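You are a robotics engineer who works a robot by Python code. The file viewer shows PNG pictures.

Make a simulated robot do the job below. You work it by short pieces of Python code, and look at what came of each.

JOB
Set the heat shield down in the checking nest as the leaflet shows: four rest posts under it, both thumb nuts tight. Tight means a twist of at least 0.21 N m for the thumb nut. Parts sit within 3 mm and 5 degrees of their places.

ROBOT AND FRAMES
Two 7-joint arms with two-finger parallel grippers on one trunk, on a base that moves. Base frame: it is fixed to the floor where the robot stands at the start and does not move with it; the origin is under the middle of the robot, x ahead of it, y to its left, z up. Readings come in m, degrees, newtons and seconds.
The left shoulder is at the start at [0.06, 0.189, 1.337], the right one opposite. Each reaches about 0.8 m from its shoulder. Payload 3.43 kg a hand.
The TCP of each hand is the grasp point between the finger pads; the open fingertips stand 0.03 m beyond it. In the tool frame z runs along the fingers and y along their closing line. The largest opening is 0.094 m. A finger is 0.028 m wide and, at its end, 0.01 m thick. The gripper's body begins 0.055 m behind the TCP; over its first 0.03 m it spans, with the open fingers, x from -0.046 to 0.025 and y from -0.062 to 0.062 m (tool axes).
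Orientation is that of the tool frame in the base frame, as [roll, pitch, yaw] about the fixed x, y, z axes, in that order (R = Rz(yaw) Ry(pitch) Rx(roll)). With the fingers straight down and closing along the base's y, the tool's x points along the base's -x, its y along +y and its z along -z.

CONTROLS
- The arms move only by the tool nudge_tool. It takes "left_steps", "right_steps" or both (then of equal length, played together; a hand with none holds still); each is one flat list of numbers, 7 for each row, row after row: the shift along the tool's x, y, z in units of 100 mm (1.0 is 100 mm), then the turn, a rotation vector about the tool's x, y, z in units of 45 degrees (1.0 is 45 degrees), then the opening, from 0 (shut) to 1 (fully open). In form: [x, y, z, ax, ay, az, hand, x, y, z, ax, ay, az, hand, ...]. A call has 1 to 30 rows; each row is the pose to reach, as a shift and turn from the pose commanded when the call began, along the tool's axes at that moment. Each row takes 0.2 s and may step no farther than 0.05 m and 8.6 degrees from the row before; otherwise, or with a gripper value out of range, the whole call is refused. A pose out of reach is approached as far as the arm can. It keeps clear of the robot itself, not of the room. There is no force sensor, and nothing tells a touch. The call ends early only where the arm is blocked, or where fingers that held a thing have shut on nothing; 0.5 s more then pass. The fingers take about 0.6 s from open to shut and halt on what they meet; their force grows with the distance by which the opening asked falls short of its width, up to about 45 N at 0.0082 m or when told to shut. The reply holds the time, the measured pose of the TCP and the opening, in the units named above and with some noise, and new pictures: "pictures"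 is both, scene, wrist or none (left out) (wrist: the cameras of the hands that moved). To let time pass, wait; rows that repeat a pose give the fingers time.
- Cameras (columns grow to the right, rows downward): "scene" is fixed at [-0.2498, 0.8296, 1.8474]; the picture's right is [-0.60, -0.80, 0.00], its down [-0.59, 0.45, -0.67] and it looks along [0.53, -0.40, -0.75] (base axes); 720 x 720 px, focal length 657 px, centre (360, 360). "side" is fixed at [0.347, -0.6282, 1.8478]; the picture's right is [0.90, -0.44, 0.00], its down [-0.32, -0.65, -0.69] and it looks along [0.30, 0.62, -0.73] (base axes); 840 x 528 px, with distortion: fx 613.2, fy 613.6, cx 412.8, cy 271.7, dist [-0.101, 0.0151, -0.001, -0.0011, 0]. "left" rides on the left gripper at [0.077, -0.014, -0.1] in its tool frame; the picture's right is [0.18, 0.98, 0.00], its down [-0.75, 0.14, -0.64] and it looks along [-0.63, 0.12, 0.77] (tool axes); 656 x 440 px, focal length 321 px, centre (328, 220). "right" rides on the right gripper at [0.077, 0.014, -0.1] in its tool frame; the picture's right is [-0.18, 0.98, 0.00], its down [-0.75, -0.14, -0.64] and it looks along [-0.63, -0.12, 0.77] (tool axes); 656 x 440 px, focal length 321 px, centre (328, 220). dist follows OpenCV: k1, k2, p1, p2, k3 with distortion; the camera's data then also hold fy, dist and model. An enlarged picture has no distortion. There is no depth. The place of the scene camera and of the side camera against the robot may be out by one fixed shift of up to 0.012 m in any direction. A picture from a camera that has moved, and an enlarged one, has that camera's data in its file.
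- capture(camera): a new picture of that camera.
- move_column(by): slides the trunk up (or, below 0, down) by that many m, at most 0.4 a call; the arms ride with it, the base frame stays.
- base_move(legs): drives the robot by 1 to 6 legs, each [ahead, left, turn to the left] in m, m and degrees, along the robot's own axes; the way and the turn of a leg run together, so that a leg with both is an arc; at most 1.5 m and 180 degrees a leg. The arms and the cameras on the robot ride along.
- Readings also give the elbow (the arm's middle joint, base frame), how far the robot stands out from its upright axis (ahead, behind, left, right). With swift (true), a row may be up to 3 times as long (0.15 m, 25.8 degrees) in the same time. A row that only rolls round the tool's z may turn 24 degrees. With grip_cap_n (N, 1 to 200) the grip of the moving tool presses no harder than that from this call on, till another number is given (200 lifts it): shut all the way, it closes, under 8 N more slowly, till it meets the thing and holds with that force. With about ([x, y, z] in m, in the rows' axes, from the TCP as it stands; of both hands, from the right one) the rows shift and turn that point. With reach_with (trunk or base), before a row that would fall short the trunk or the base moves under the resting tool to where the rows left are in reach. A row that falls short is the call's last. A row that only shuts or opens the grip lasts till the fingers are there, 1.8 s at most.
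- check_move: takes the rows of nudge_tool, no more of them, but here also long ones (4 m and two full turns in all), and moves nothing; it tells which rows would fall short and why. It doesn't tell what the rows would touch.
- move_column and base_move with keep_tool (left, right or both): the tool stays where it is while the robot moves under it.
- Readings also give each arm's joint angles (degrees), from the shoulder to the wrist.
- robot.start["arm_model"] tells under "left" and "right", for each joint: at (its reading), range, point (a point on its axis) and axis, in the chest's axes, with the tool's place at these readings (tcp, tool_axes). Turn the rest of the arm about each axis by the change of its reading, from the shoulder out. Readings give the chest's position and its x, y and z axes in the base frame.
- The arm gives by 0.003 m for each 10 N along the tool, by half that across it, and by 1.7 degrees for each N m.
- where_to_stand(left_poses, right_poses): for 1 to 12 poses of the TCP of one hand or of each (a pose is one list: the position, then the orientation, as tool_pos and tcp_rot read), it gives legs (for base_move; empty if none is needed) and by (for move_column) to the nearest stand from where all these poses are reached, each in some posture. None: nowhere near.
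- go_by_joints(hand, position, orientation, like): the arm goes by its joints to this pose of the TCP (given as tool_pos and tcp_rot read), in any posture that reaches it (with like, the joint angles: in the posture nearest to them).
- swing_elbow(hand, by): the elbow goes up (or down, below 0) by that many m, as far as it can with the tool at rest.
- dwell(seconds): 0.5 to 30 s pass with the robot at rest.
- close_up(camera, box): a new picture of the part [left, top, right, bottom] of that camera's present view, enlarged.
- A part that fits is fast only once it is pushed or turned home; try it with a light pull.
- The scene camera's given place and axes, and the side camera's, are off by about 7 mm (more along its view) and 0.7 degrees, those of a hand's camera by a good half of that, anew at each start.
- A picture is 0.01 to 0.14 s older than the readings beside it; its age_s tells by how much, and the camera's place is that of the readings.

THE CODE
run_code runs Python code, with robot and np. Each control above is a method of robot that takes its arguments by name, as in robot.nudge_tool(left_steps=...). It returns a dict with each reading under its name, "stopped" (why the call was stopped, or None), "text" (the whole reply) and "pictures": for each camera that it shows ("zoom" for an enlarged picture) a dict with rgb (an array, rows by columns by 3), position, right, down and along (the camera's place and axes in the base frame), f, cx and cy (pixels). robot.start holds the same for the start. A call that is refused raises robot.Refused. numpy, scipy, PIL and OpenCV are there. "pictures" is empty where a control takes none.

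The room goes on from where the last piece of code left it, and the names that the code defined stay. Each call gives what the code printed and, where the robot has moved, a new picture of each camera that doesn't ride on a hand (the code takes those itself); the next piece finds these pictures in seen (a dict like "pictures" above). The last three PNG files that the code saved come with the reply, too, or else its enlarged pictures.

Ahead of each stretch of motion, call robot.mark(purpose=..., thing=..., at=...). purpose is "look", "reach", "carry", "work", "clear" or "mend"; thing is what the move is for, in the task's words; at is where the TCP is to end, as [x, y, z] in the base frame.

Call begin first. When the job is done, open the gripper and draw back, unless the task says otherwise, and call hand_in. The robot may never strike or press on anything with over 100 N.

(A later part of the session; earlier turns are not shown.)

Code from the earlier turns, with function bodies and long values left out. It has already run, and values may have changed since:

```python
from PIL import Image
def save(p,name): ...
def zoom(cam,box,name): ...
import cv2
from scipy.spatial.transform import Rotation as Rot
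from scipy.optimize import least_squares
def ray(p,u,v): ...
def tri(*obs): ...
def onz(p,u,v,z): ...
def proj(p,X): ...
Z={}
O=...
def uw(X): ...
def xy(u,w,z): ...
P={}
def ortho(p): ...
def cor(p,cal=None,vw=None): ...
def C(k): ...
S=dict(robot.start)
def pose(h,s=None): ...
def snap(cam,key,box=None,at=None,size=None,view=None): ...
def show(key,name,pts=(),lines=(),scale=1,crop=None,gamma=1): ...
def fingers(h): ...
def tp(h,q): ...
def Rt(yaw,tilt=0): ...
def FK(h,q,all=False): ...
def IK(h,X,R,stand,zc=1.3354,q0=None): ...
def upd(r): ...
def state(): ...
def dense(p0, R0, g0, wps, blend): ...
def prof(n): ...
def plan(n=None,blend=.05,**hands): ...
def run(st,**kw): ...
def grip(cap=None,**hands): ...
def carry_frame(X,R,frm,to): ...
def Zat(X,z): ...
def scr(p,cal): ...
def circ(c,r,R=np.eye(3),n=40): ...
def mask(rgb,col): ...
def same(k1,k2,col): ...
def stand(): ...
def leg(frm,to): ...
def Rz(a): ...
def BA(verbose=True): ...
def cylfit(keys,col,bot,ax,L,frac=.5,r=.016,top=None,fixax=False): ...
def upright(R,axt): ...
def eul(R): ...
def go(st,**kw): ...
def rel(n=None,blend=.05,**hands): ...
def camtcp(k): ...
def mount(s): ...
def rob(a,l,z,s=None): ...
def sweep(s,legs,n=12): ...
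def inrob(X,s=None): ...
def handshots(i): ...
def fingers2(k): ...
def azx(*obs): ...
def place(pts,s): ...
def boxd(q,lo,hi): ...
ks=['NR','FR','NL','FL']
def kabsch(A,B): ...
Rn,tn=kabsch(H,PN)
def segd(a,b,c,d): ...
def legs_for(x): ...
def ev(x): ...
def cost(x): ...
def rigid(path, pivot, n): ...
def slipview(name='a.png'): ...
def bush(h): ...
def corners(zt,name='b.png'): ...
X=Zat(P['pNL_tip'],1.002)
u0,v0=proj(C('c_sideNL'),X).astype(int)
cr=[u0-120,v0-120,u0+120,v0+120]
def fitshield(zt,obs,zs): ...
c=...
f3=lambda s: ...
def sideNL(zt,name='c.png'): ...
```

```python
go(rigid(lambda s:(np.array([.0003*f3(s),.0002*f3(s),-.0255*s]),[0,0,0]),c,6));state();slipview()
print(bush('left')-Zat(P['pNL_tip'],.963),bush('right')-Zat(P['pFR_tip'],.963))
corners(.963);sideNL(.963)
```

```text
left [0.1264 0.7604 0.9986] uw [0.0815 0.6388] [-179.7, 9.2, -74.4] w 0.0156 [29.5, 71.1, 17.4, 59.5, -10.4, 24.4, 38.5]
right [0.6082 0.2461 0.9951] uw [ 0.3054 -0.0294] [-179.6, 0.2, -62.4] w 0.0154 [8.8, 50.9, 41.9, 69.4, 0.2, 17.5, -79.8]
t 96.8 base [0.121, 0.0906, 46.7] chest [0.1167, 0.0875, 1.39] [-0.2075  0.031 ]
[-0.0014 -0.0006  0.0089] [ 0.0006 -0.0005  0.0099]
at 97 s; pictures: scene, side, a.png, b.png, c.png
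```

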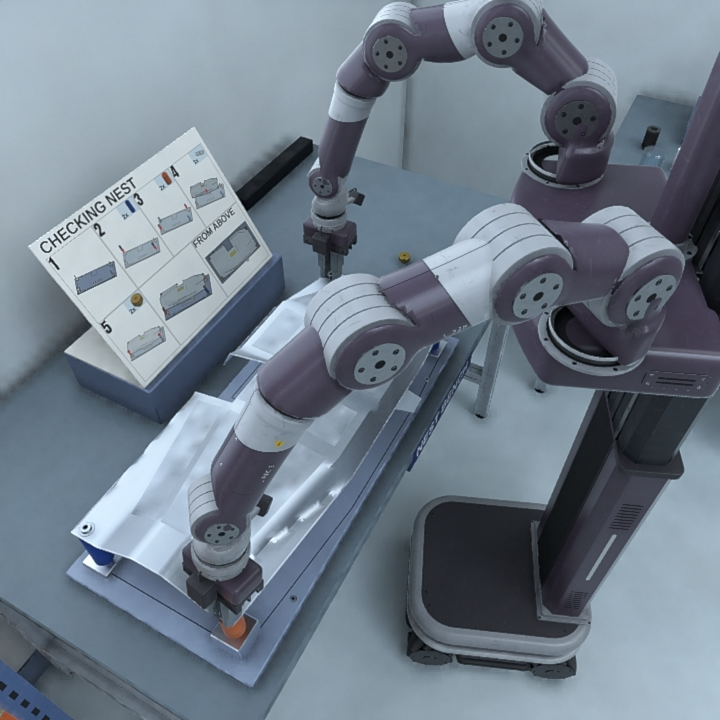

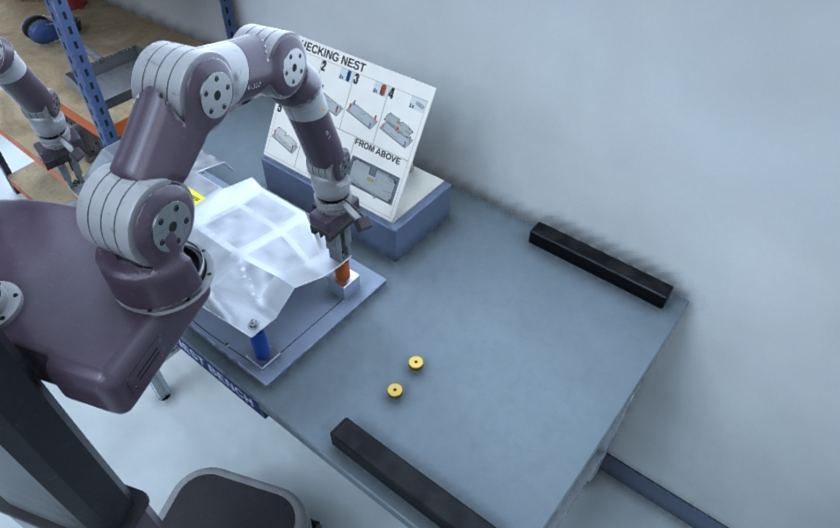

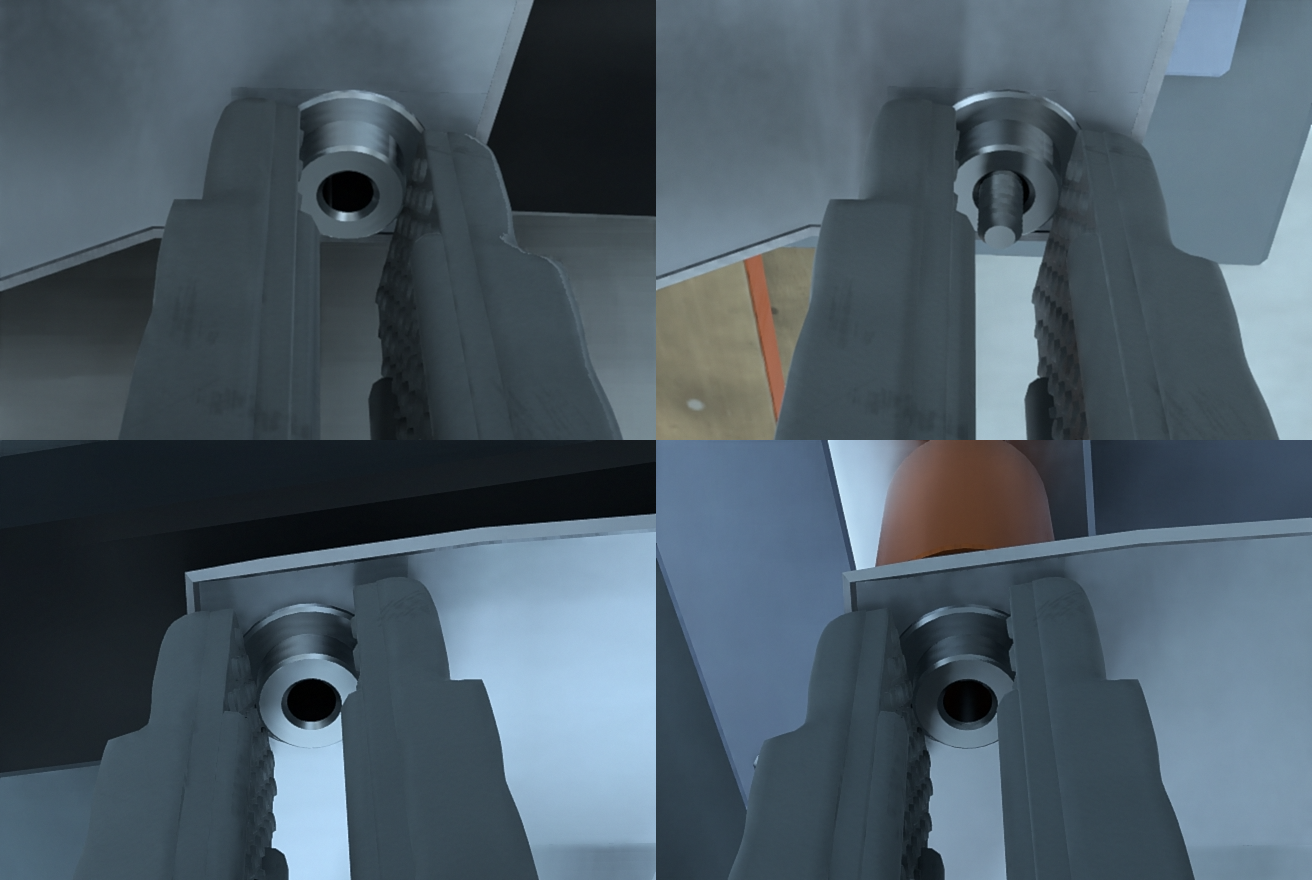

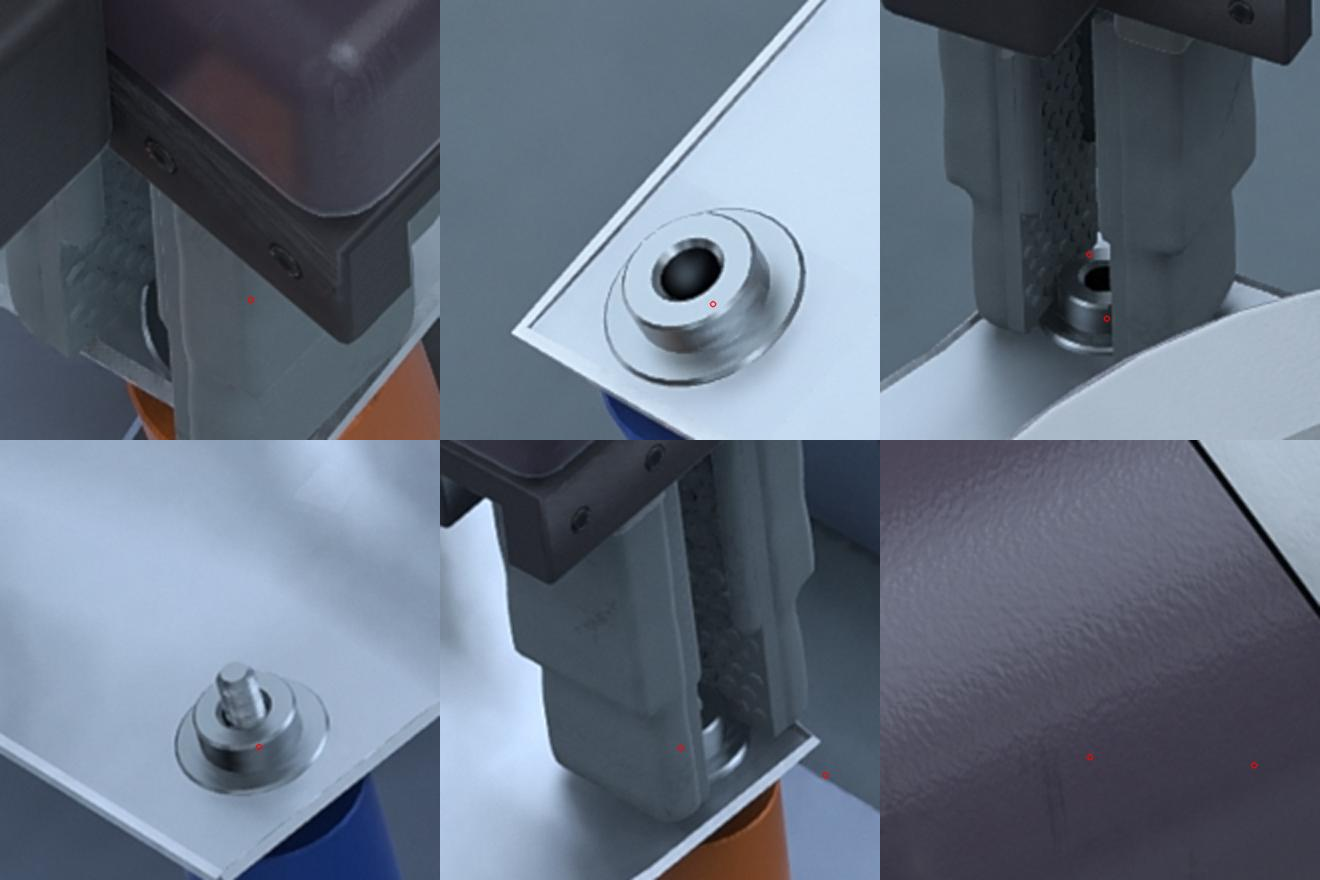

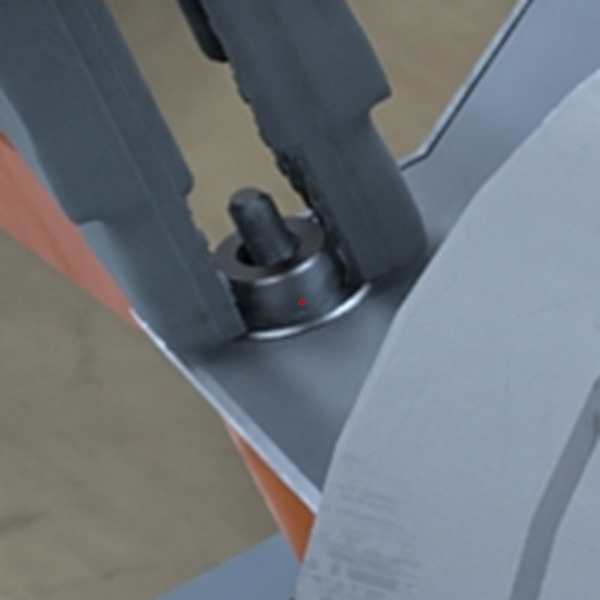

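```python
snap('side','t1',at=xy(.03,-.27,.88),size=140);show('t1','a.png')
snap('side','si_n',at=(P['nut1']+P['nut2'])/2,size=140);show('si_n','b.png',lines=[circ(P['nut1'],.014),circ(P['nut1']-[0,0,.011],.014)],scale=1.5)
a=onz(C('sc_c'),400,623,.851);o,d=ray(C('sc_c'),414,547);t=((a-o)[:2]@d[:2])/(d[:2]@d[:2]);print('rail top',(o+d*t)[2],'bush height',.9071-(o+d*t)[2])
show('sc_n','c.png',lines=[circ(P['nut2'],.014),circ(P['nut2']-[0,0,.011],.014),circ(Zat(P['nut2'],.851),.008)],scale=6,crop=[200,190,340,320],gamma=.6)
print('post top',onz(C('c_sideFR'),0,0,0)[2], tri((C('sc11'),355,203.5),(C('r11'),331,215))[0][2]-.0778)
```

```text
rail top 0.8888518054117175 bush height 0.01824819458828253
post top 0.0 0.9562580997267481
at 97 s; pictures: a.png, b.png, c.png
```

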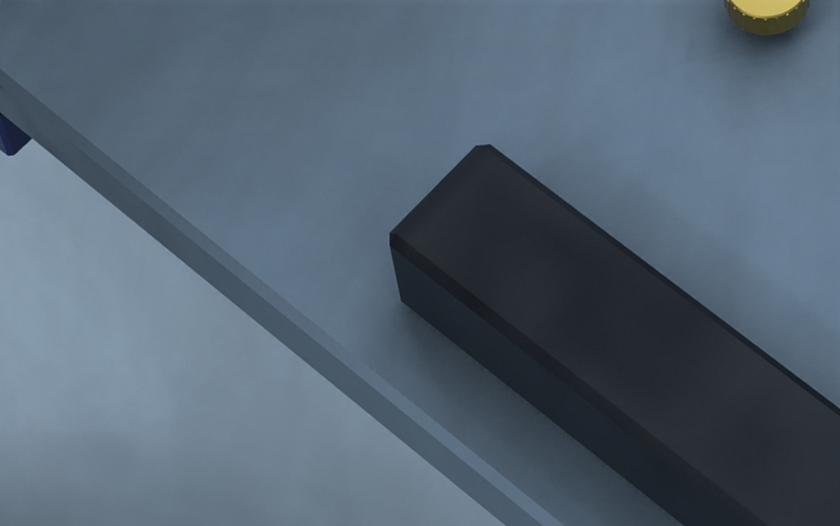

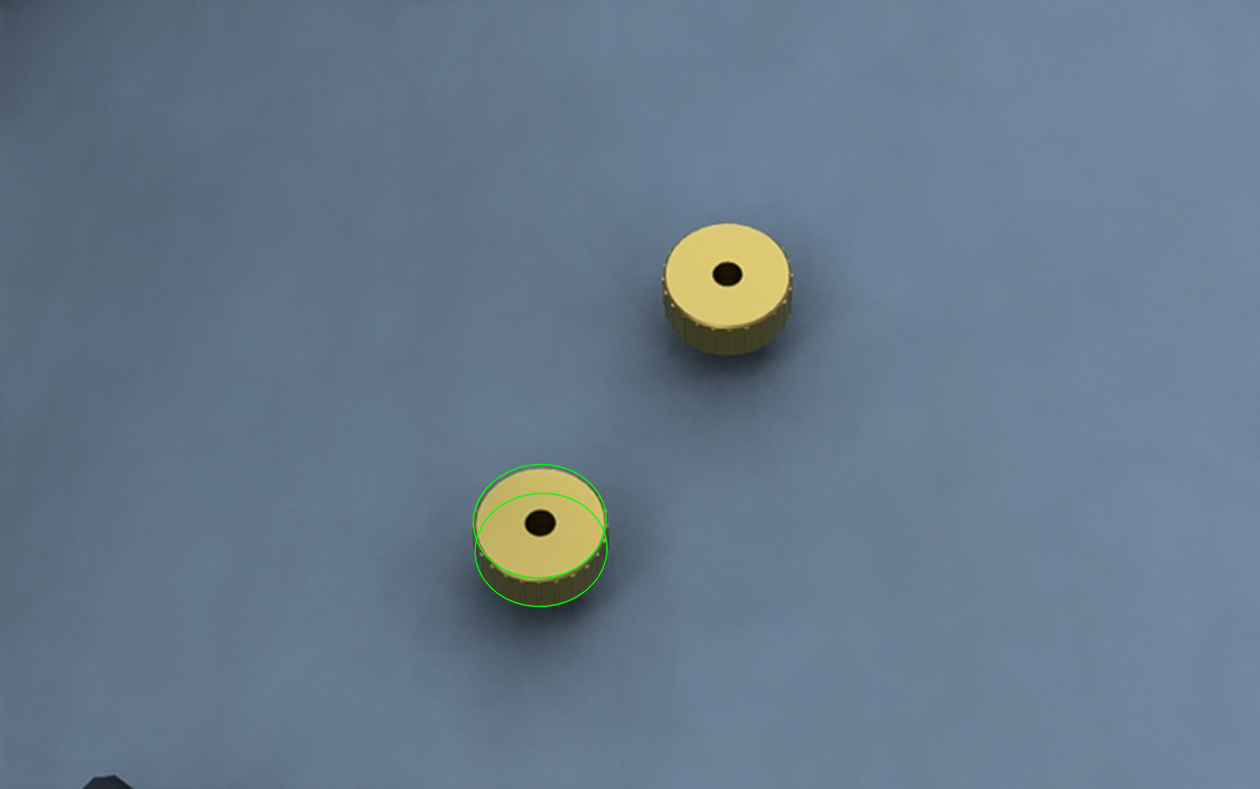

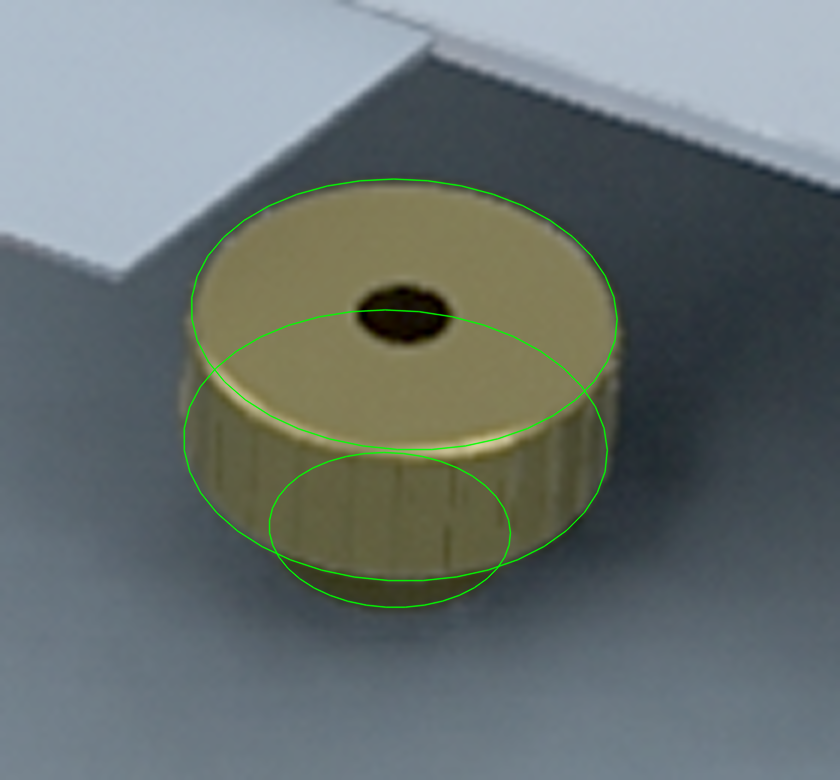

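```python
O['nut1'].append(('si_n',540/1.5,523/1.5));O['nut2'].append(('si_n',727.5/1.5,274/1.5));BA(['nut1','nut2','pNR_tip','pNL_tip'])
robot.mark(purpose='clear',thing='heat shield',at=Zat(pose('left')[0],1.095).tolist())
rows={}
for h in('left','right'):
    R=pose(h)[1];rows[h+'_steps']=[float(a) for dz,g in[(.009,0),(.009,.38)] for a in list(np.array([0,0,dz])@R*10)+[0,0,0,g]]
run(rows);state()
sE=np.array([-.2,-.08,-22.]);sF=np.array([-.27,.30,0.])
Xl,Rl=carry_frame(Zat(P['nut1'],1.095),Rt(55),sE,stand());Xg=Zat(P['nut2'],.888)
robot.mark(purpose='reach',thing='thumb nut',at=Xg.tolist())
go(plan(left=[(Zat(pose('left')[0],1.105),Rt(81,4),.4),(Xl,Rl,.5)],right=[(Zat(pose('right')[0],1.06),None,.4),(Zat(Xg,1.03),Rt(100),.5),(Zat(Xg,.925),Rt(100),.5)],blend=.05));state()
BOX=[230,95,440,236]
snap('right','r18',box=BOX);show('r18','a.png',pts=[P['nut2']],lines=[circ(P['nut2'],.014)],scale=1.5)
corners(.9715)
```

```text
cost 89.5 n 249
  resid r0 hNR [0.4 3. ]
  resid sc_S bB [-1.5  1.9]
  resid r1 notchR [-6.9  4.7]
pNR_tip [0.3963 0.1481 0.9815] uw [ 0.072  -0.0303]
nut1 [ 0.5946 -0.0374  0.8689] uw [ 0.1751 -0.2815]
nut2 [0.6584 0.0018 0.8689] uw [ 0.2494 -0.2724]
pNL_tip [0.1282 0.761  0.9817] uw [0.0834 0.6386]
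left [0.1266 0.7619 0.9993] uw [0.0823 0.64  ] [179.8, 8.8, -74.6] w 0.0349 [29.7, 70.0, 17.9, 60.6, -10.6, 24.2, 38.4]
right [0.6095 0.2482 0.9963] uw [ 0.3075 -0.0281] [-179.8, 0.0, -62.4] w 0.0349 [8.9, 50.3, 42.1, 70.0, 0.0, 17.4, -79.7]
t 97.5 base [0.121, 0.0906, 46.8] chest [0.1185, 0.0912, 1.3885] [-0.2043  0.0336]
left [0.4483 0.3692 1.0905] uw [0.2113 0.1491] [-180.0, 0.1, -55.9] w 0.0474 [-32.7, 45.9, 25.4, 80.2, -0.2, 28.3, 110.2]
right [0.6562 0.0004 0.9211] uw [ 0.2468 -0.2728] [179.6, -0.1, -55.5] w 0.0453 [47.1, 60.9, 44.9, 65.3, -1.2, 9.2, -123.7]
t 101.9 base [0.121, 0.0906, 46.7] chest [0.1215, 0.0894, 1.3899] [-0.2023  0.0307]
at 102 s; pictures: scene, side, a.png, b.png
```

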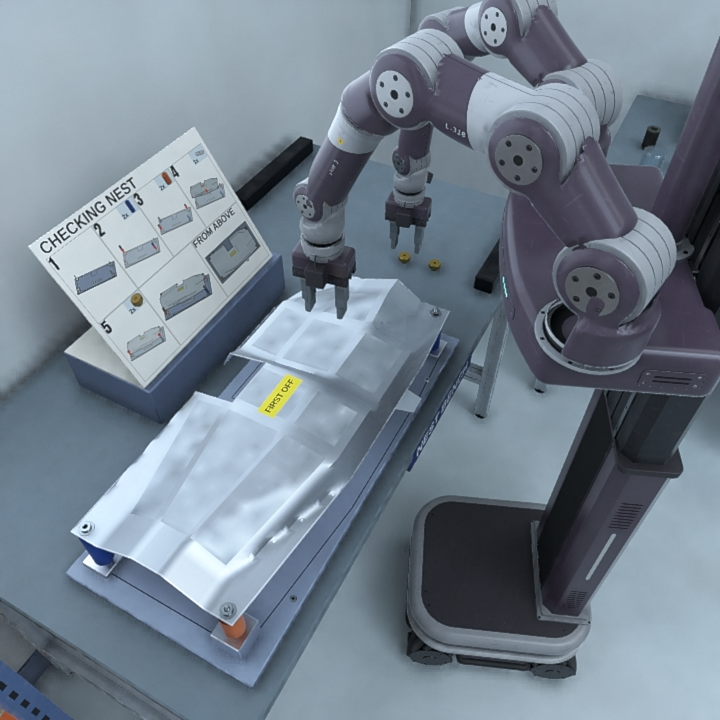

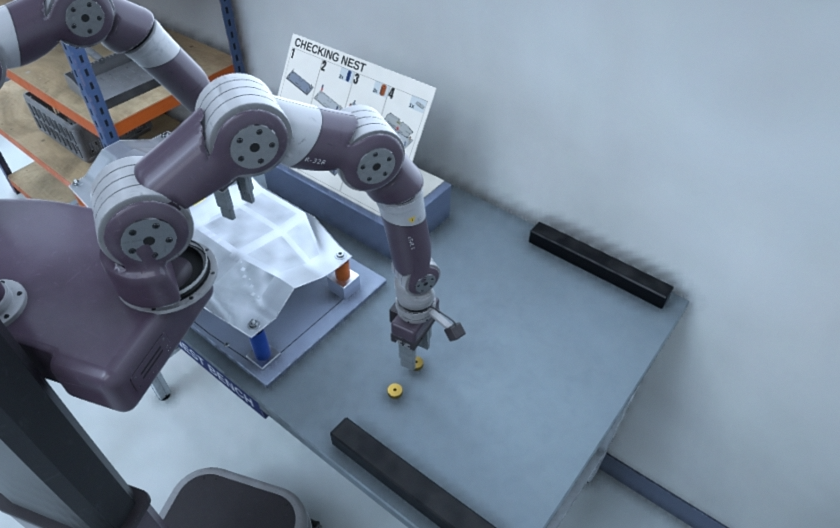

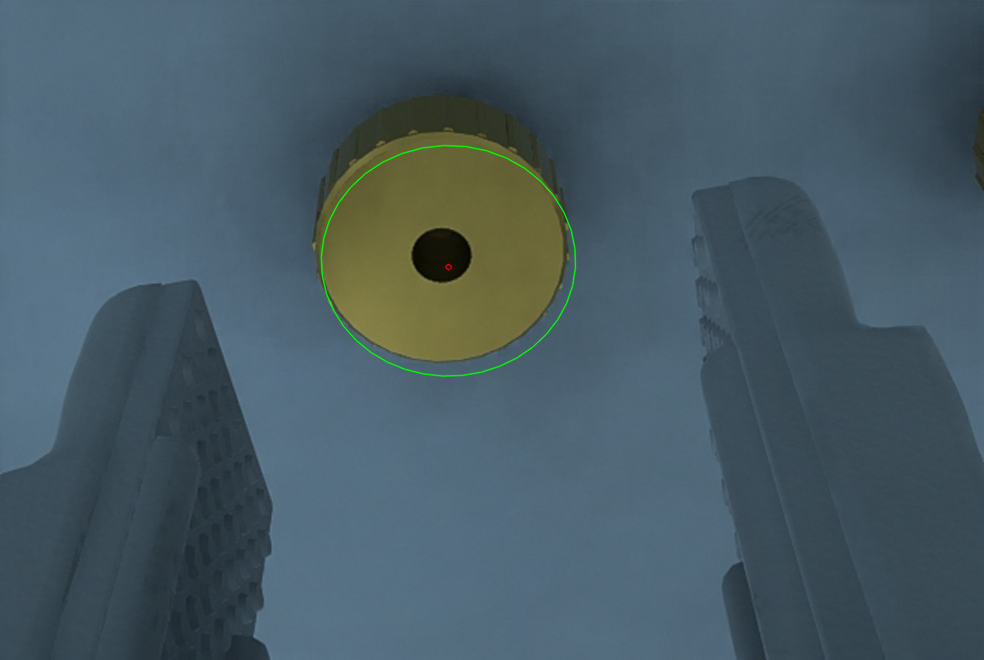

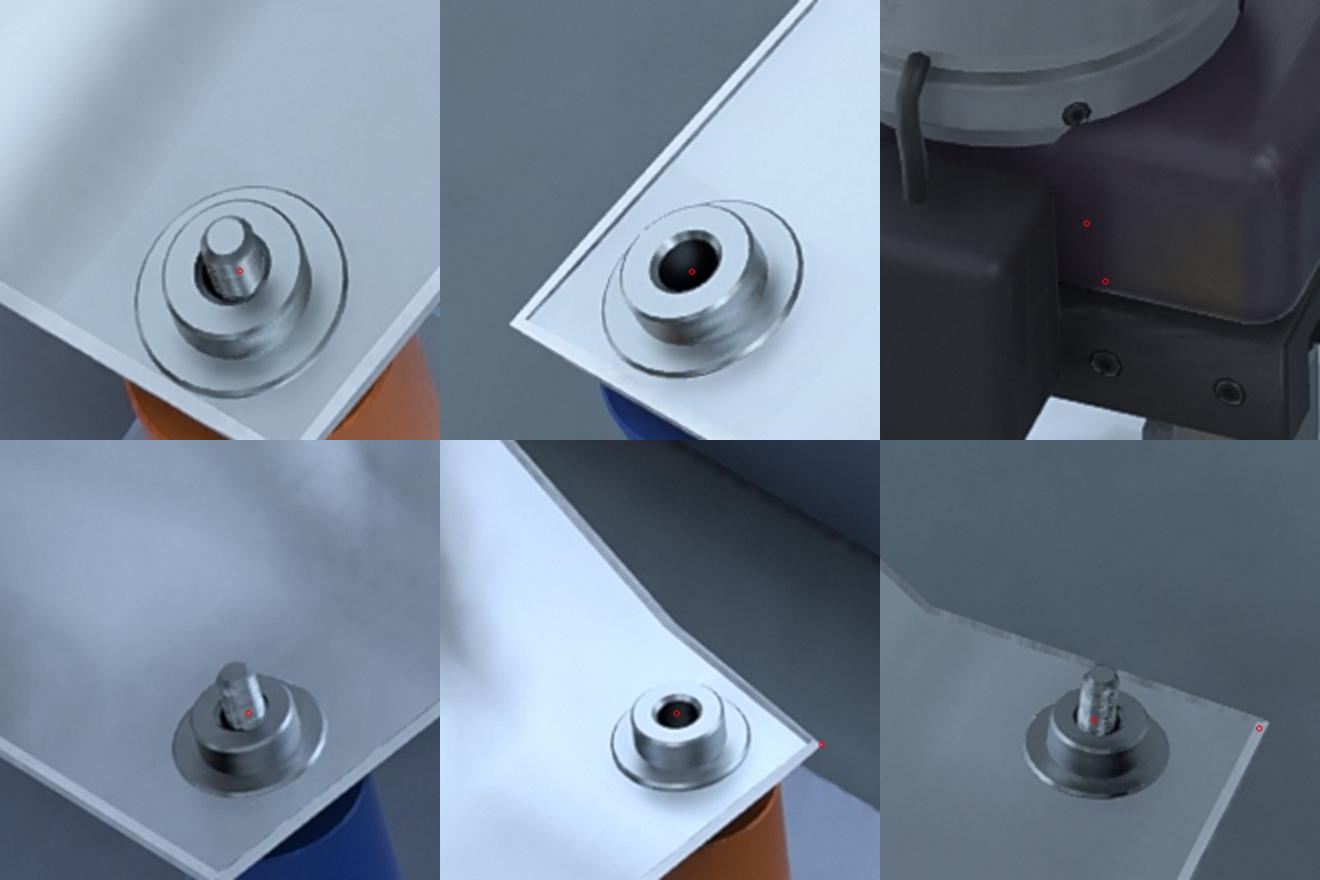

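```python
def toolpt(k,u,v,z):
    pc,Rc=camtcp(k);o,d=ray(C(k),u,v);o=Rc.T@(o-pc);d=Rc.T@d;return o+d*(z-o[2])/d[2]
def nuthole(k):
    rgb=Z[k]['rgb'];m=mask(rgb,'brass').astype(np.uint8);n,lab,stt,_=cv2.connectedComponentsWithStats(cv2.morphologyEx(m,cv2.MORPH_OPEN,np.ones((3,3))))
    m=(lab==1+stt[1:,4].argmax()).astype(np.uint8);hull=np.zeros_like(m);cv2.fillConvexPoly(hull,cv2.convexHull(cv2.findNonZero(m)),1)
    inner=cv2.erode(hull,cv2.getStructuringElement(cv2.MORPH_ELLIPSE,(61,61)));g=cv2.GaussianBlur(rgb[...,1].astype(np.float32),(0,0),1)
    th=(np.median(g[inner>0])+g[inner>0].min())/2;n,lab,stt,cen=cv2.connectedComponentsWithStats(((g<th)&(inner>0)).astype(np.uint8))
    j=lab[np.unravel_index(np.where(inner>0,g,999).argmin(),g.shape)];return cen[j]+.5
print('bush refs',toolpt('r16',311.5,264,.0235),toolpt('l16',348,194.5,.026))
uv=nuthole('r18');zt=(pose('right')[0][2]+camtcp('r18')[0][2])/2-.8689;q=toolpt('r18',*uv,zt);print(uv,q,pose('right')[1].T@(P['nut2']-pose('right')[0]))
p,R=pose('right');X=p+R@q+[0,0,.0185]
go(plan(n=4,right=[(Zat(X,p[2]-.015),Rt(100),.45),(X,Rt(100),.42)],blend=.005));snap('right','r19',box=BOX);print(toolpt('r19',*nuthole('r19'),.0185))
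grip(cap=20,right=0);state();snap('right','r20',box=BOX);uv=nuthole('r20');print(uv,toolpt('r20',*uv,.0185));show('r20','a.png',pts=[P['nut2']],scale=1.5)
NG={'right':(pose('right'),camtcp('r20'))}
```

```text
bush refs [ 0.0005 -0.0001  0.0235] [0.0037 0.0001 0.026 ]
[294.4664 170.2193] [ 0.001  -0.0025  0.0519] [-0.     -0.003   0.0522]
[ 0.0004 -0.0002  0.0185]
left [0.4478 0.3693 1.0906] uw [0.2109 0.1494] [-180.0, 0.1, -55.9] w 0.0474 [-32.7, 45.8, 25.5, 80.2, -0.2, 28.3, 110.2]
right [0.6601 0.0006 0.8875] uw [ 0.2504 -0.2742] [-180.0, 0.3, -55.4] w 0.027 [47.3, 68.6, 42.8, 59.5, 1.6, 9.1, -126.7]
t 104.3 base [0.121, 0.0906, 46.7] chest [0.1214, 0.0891, 1.3899] [-0.2025  0.0305]
[312.8499 283.4796] [0.0004 0.     0.0185]
at 104 s; pictures: scene, side, a.png
```

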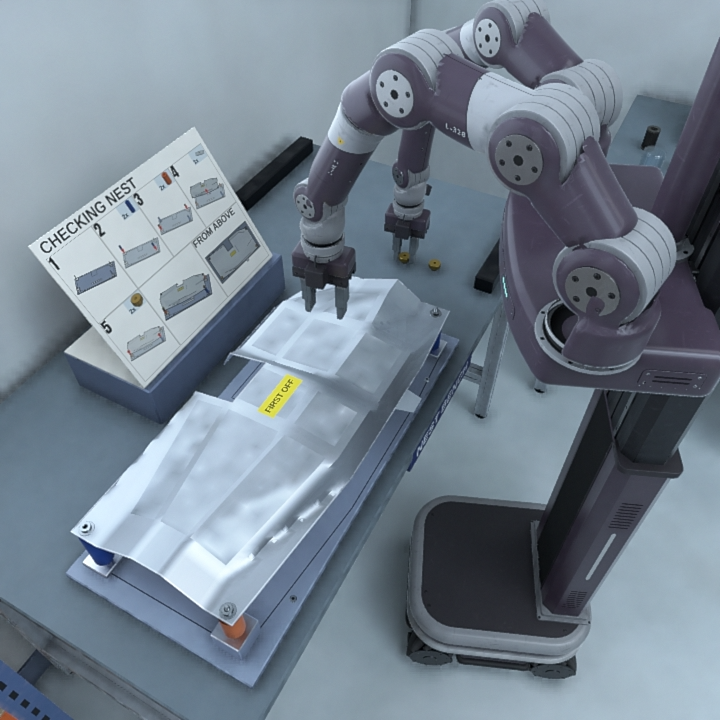

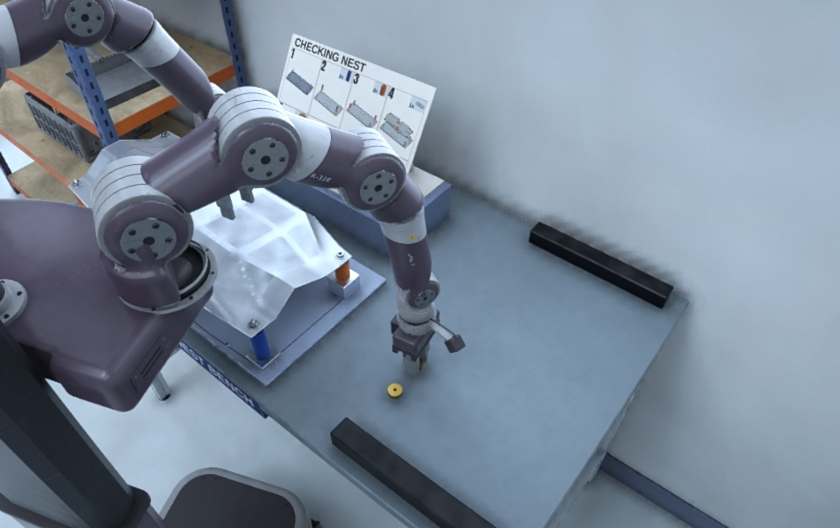

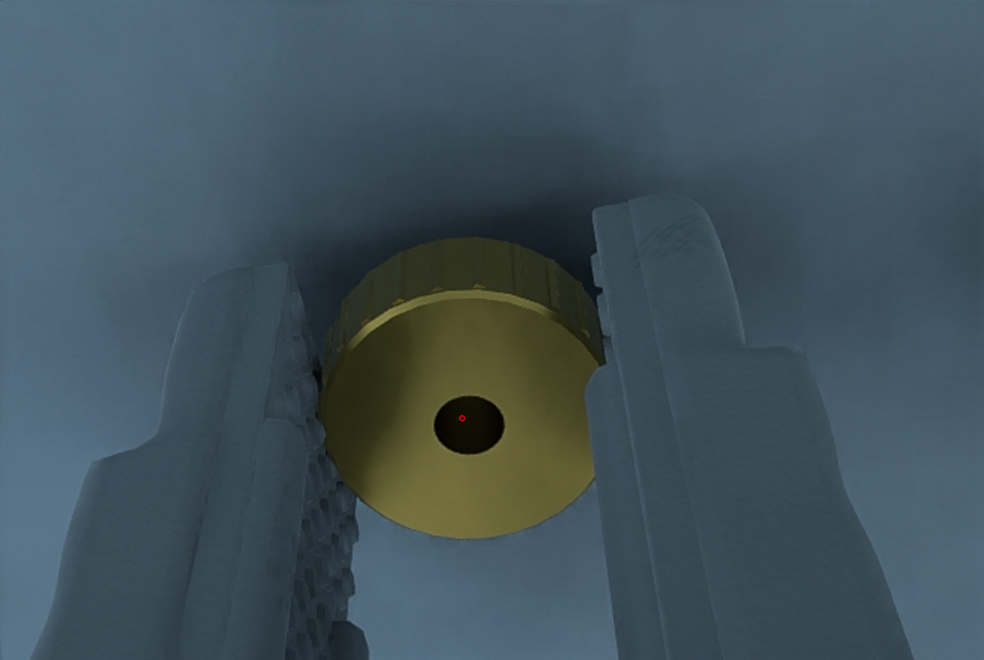

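```python
RgR=pose('right')[1]
Xr,Rr=carry_frame(Zat(P['pNR_tip'],1.095),Rz(33)@RgR,sF,stand())
robot.mark(purpose='carry',thing='thumb nut',at=Zat(P['pNR_tip'],1.018).tolist())
go(plan(right=[(Zat(pose('right')[0],1.05),Rz(12)@RgR,0),(Xr,Rr,0)],blend=.08))
robot.mark(purpose='reach',thing='thumb nut',at=Zat(P['nut1'],.8875).tolist())
upd(robot.base_move(legs=[leg(stand(),sE)]));print(stand())
go(plan(left=[(Zat(P['nut1'],.96),Rt(55),.48),(Zat(P['nut1'],.922),Rt(55),.48)]));state()
snap('left','l18',box=BOX);show('l18','a.png',pts=[P['nut1']],lines=[circ(P['nut1'],.014)],scale=1.5)
uv=nuthole('l18');zt=(pose('left')[0][2]+camtcp('l18')[0][2])/2-.8689;q=toolpt('l18',*uv,zt);print(uv,q,pose('left')[1].T@(P['nut1']-pose('left')[0]))
snap('scene','t2',at=P['nut1']+[0,0,.02],size=120);show('t2','b.png',pts=[P['nut1']],lines=fingers('left'),scale=3,crop=[220,220,500,500])
```

```text
[ -0.2008  -0.0822 -21.8   ]
left [ 0.5945 -0.0379  0.9215] uw [ 0.1748 -0.2819] [179.9, 0.3, -100.3] w 0.0444 [-33.1, 75.2, 24.7, 59.4, -0.3, 20.8, 110.3]
right [ 0.527  -0.324   1.0966] uw [-0.0057 -0.514 ] [180.0, 0.3, -44.2] w 0.027 [26.4, 21.6, 48.7, 96.7, -0.1, 13.2, -159.3]
t 110.8 base [0.1699, -0.0125, 2.8] chest [0.1704, -0.0125, 1.3887] [-0.2003 -0.0823]
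[330.0724 138.3888] [-0.0011 -0.0012  0.0523] [-0.0002 -0.0001  0.0526]
at 111 s; pictures: scene, side, a.png, b.png
```

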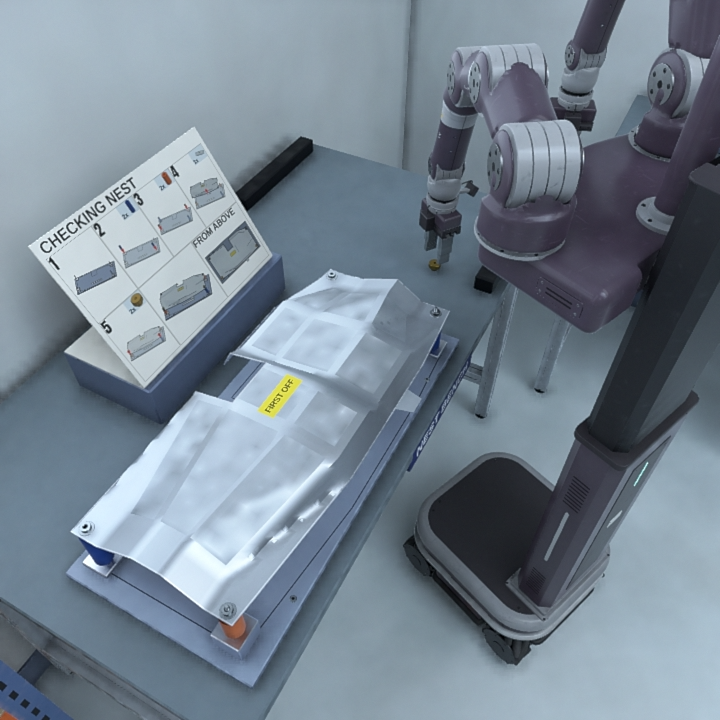

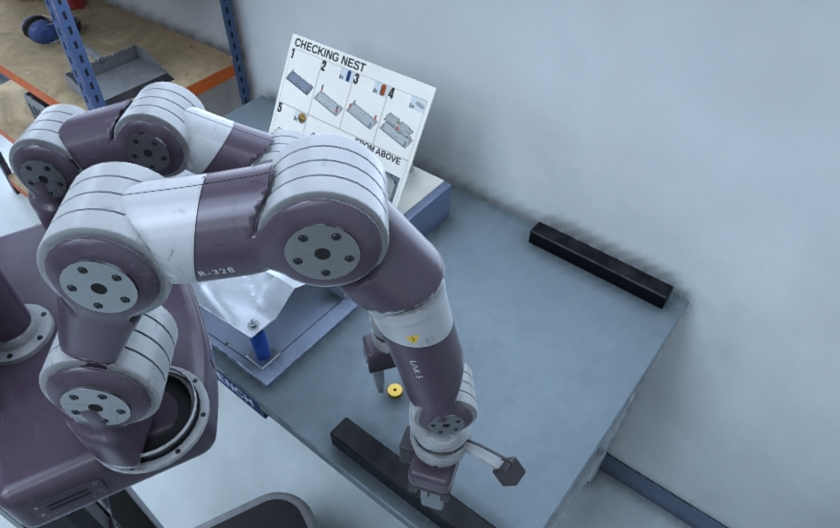

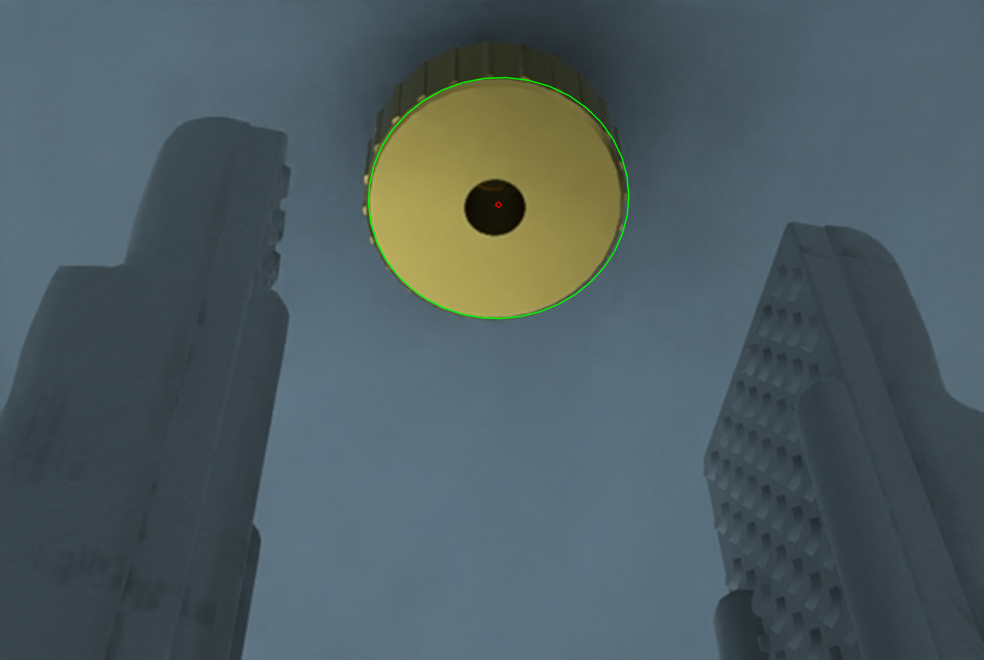

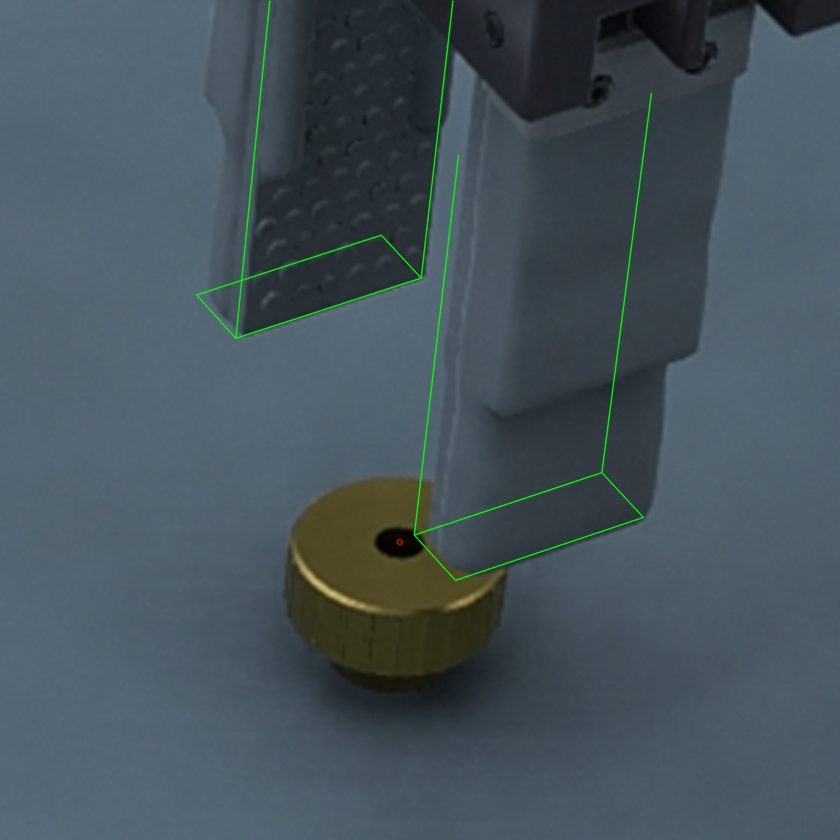

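```python
p,R=pose('left');X=p+R@[-.0009,-.001,.0523]+[0,0,.0185]
go(plan(n=4,left=[(Zat(X,p[2]-.015),Rt(55),.45),(X,Rt(55),.42)],blend=.005))
grip(cap=20,left=0);state();snap('left','l20',box=BOX);uv=nuthole('l20');print(uv,toolpt('l20',*uv,.0185));show('l20','a.png',pts=[P['nut1']],scale=1.5)
NG['left']=(pose('left'),camtcp('l20'));RgL=pose('left')[1]
assert .025<S['left_width']<.029
Xl,Rl=carry_frame(Zat(P['pNL_tip'],1.095),Rz(132)@RgL,sF,stand())
robot.mark(purpose='carry',thing='thumb nut',at=Zat(P['pNL_tip'],1.018).tolist())
go(plan(left=[(Zat(pose('left')[0],1.10),Rz(35)@RgL,0),(Xl,Rl,0)],blend=.09))
upd(robot.base_move(legs=[leg(stand(),sF)]));print(stand());state()
PIN={'left':'pNL_tip','right':'pNR_tip'}
for h,n in(('left','b.png'),('right','c.png')):
    k=h[0]+'21';snap(h,k,box=[200,50,480,238]);show(k,n,pts=[P[PIN[h]]],scale=1.5)
```

```text
left [ 0.5952 -0.0379  0.8883] uw [ 0.1754 -0.2822] [-180.0, -0.5, -100.2] w 0.0272 [-32.7, 82.8, 22.5, 53.2, 1.1, 21.3, 108.6]
right [ 0.5272 -0.324   1.0966] uw [-0.0055 -0.5141] [180.0, 0.3, -44.2] w 0.027 [26.4, 21.6, 48.6, 96.7, -0.1, 13.3, -159.3]
t 114.1 base [0.1699, -0.0125, 2.8] chest [0.1705, -0.0125, 1.3886] [-0.2002 -0.0823]
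[341.9427 247.1011] [-0.0003 -0.0001  0.0185]
[-0.272   0.3038  0.    ]
left [0.1301 0.7635 1.0968] uw [0.0861 0.64  ] [180.0, -0.8, 31.6] w 0.0271 [26.9, 29.0, 37.5, 101.3, 1.1, 11.5, 159.1]
right [0.3937 0.1529 1.0971] uw [ 0.0716 -0.0249] [179.8, 0.2, -22.5] w 0.027 [26.4, 21.7, 48.6, 96.6, -0.1, 13.3, -159.3]
t 121.5 base [-0.0556, 0.3087, 24.6] chest [-0.0521, 0.3092, 1.3887] [-0.2687  0.3028]
at 121 s; pictures: scene, side, a.png, b.png, c.png
```

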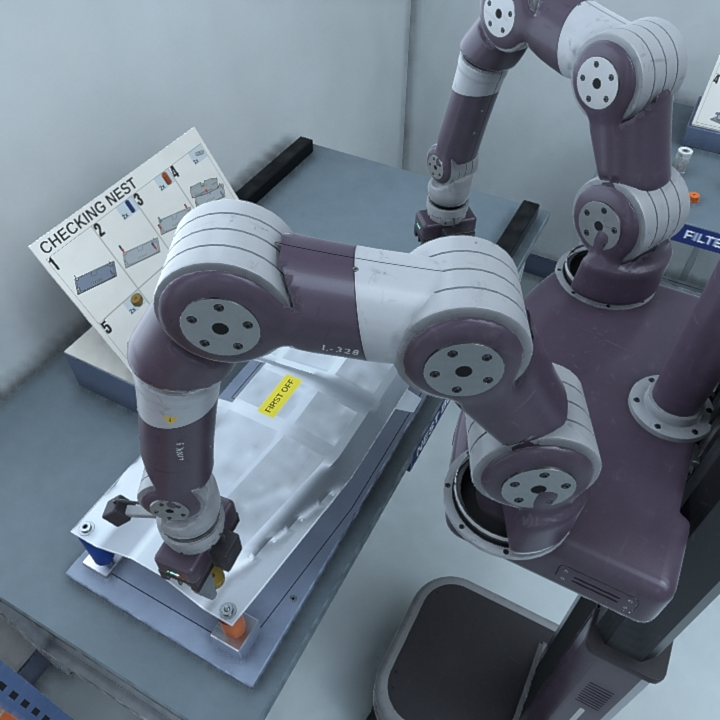

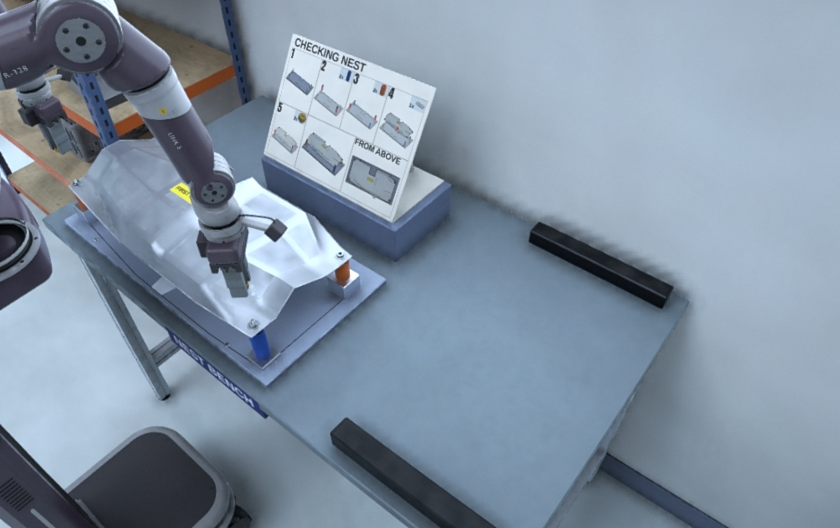

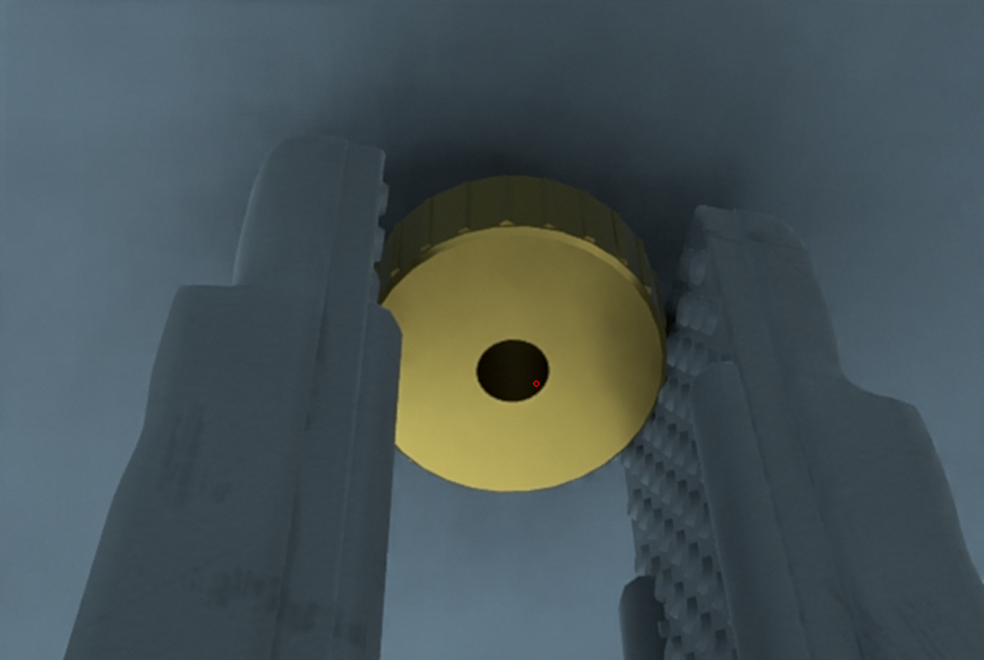

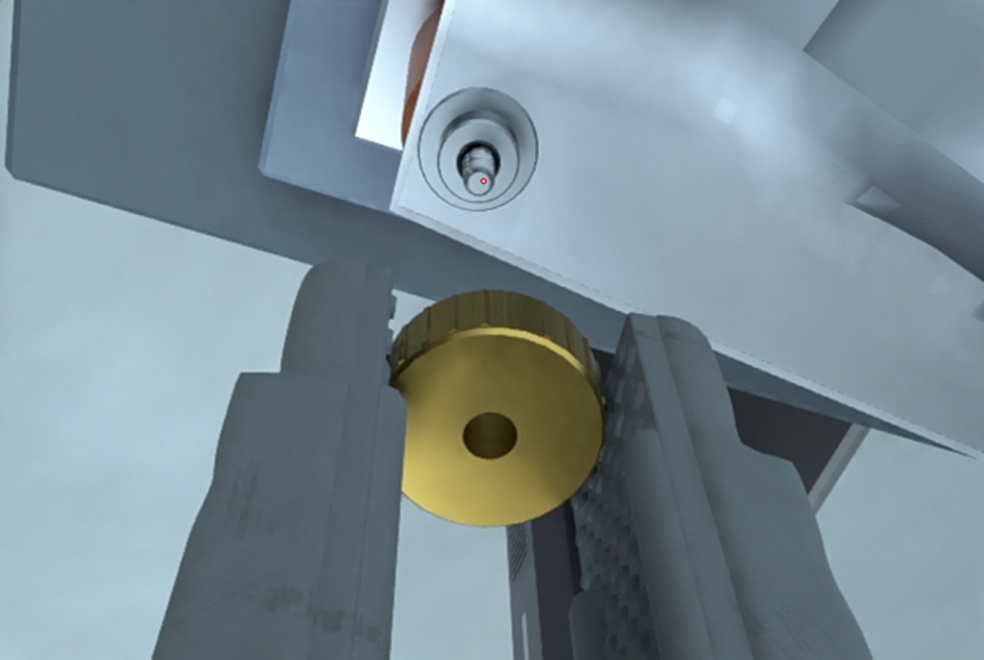

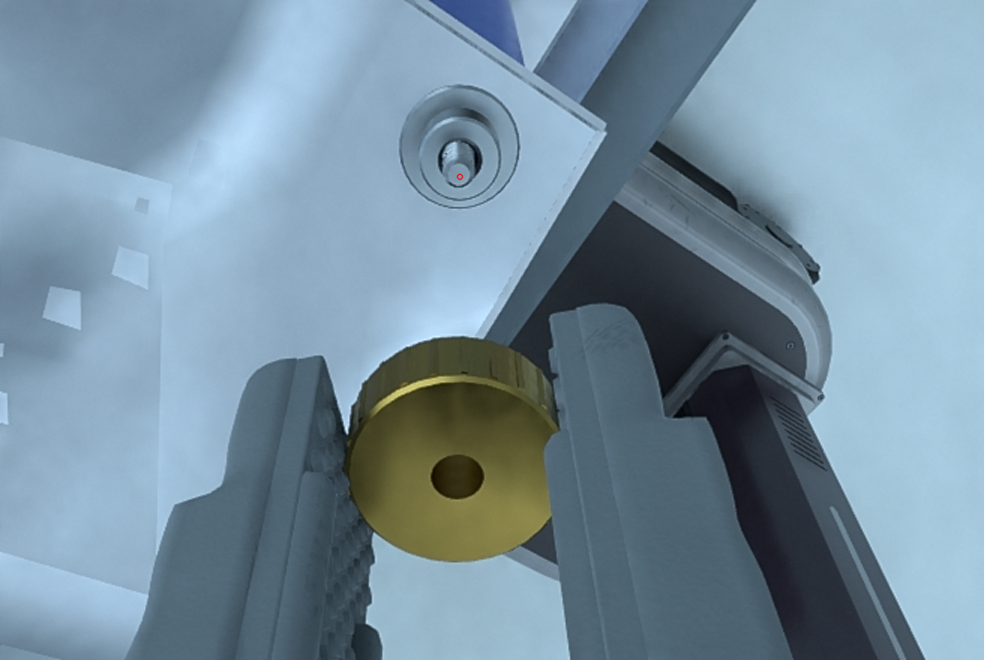

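```python
def vert(R,f=1.): return Rot.from_rotvec(f*np.cross(R[:,2],[0,0,-1])).as_matrix()@R
w={}
for h,uv in(('left',(479.5/1.5,183/1.5)),('right',(459.5/1.5,174/1.5))):
    p,R=pose(h);k=h[0]+'21';q=toolpt(k,*uv,(p[2]+camtcp(k)[0][2])/2-.9816);print(h,q,p+R@q-P[PIN[h]])
    w[h]=[(Zat(p+R@q,1.044),vert(R,.8),0)]
go(plan(n=4,**w));state()
for h,n in(('left','a.png'),('right','b.png')):
    k=h[0]+'22';snap(h,k,box=BOX);show(k,n,pts=[P[PIN[h]]],scale=3,crop=[170,0,490,330])
def nutviews(name='c.png',zt=None):
    ims=[]
    for cam,h in(('side','left'),('scene','left'),('side','right')):
        X=P[PIN[h]];key='n_'+cam+h;p=snap(cam,key,at=X+[0,0,.01],size=120 if cam=='scene' else 140);u0,v0=proj(C(key),X+[0,0,.012]).astype(int);cr=[u0-90,v0-130,u0+90,v0+130]
        z=(pose(h)[0][2]-.0185) if zt is None else zt
        show(key,'/tmp/t.jpg',pts=[X],lines=[circ(Zat(X,z),.014),circ(Zat(X,z-.018),.008)],scale=3,crop=cr);ims.append(np.array(Image.open('/tmp/t.jpg')))
    Image.fromarray(np.hstack(ims)).save(name)
nutviews()
```

```text
left [-0.0048  0.0008  0.1146] [-0.0004  0.0001  0.0005]
right [0.0037 0.0023 0.1154] [-0.0006  0.001   0.0003]
left [0.1297 0.7608 1.045 ] uw [0.0846 0.6378] [-180.0, -0.2, 31.5] w 0.0271 [26.9, 37.7, 39.9, 95.7, 1.1, 6.5, 159.0]
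right [0.3958 0.1468 1.0432] uw [ 0.071  -0.0313] [179.9, 0.2, -22.5] w 0.027 [27.2, 31.4, 50.8, 89.8, -0.1, 8.2, -160.1]
t 123.4 base [-0.0556, 0.3087, 24.6] chest [-0.0512, 0.3094, 1.3886] [-0.2678  0.3026]
at 123 s; pictures: scene, side, a.png, b.png, c.png
```

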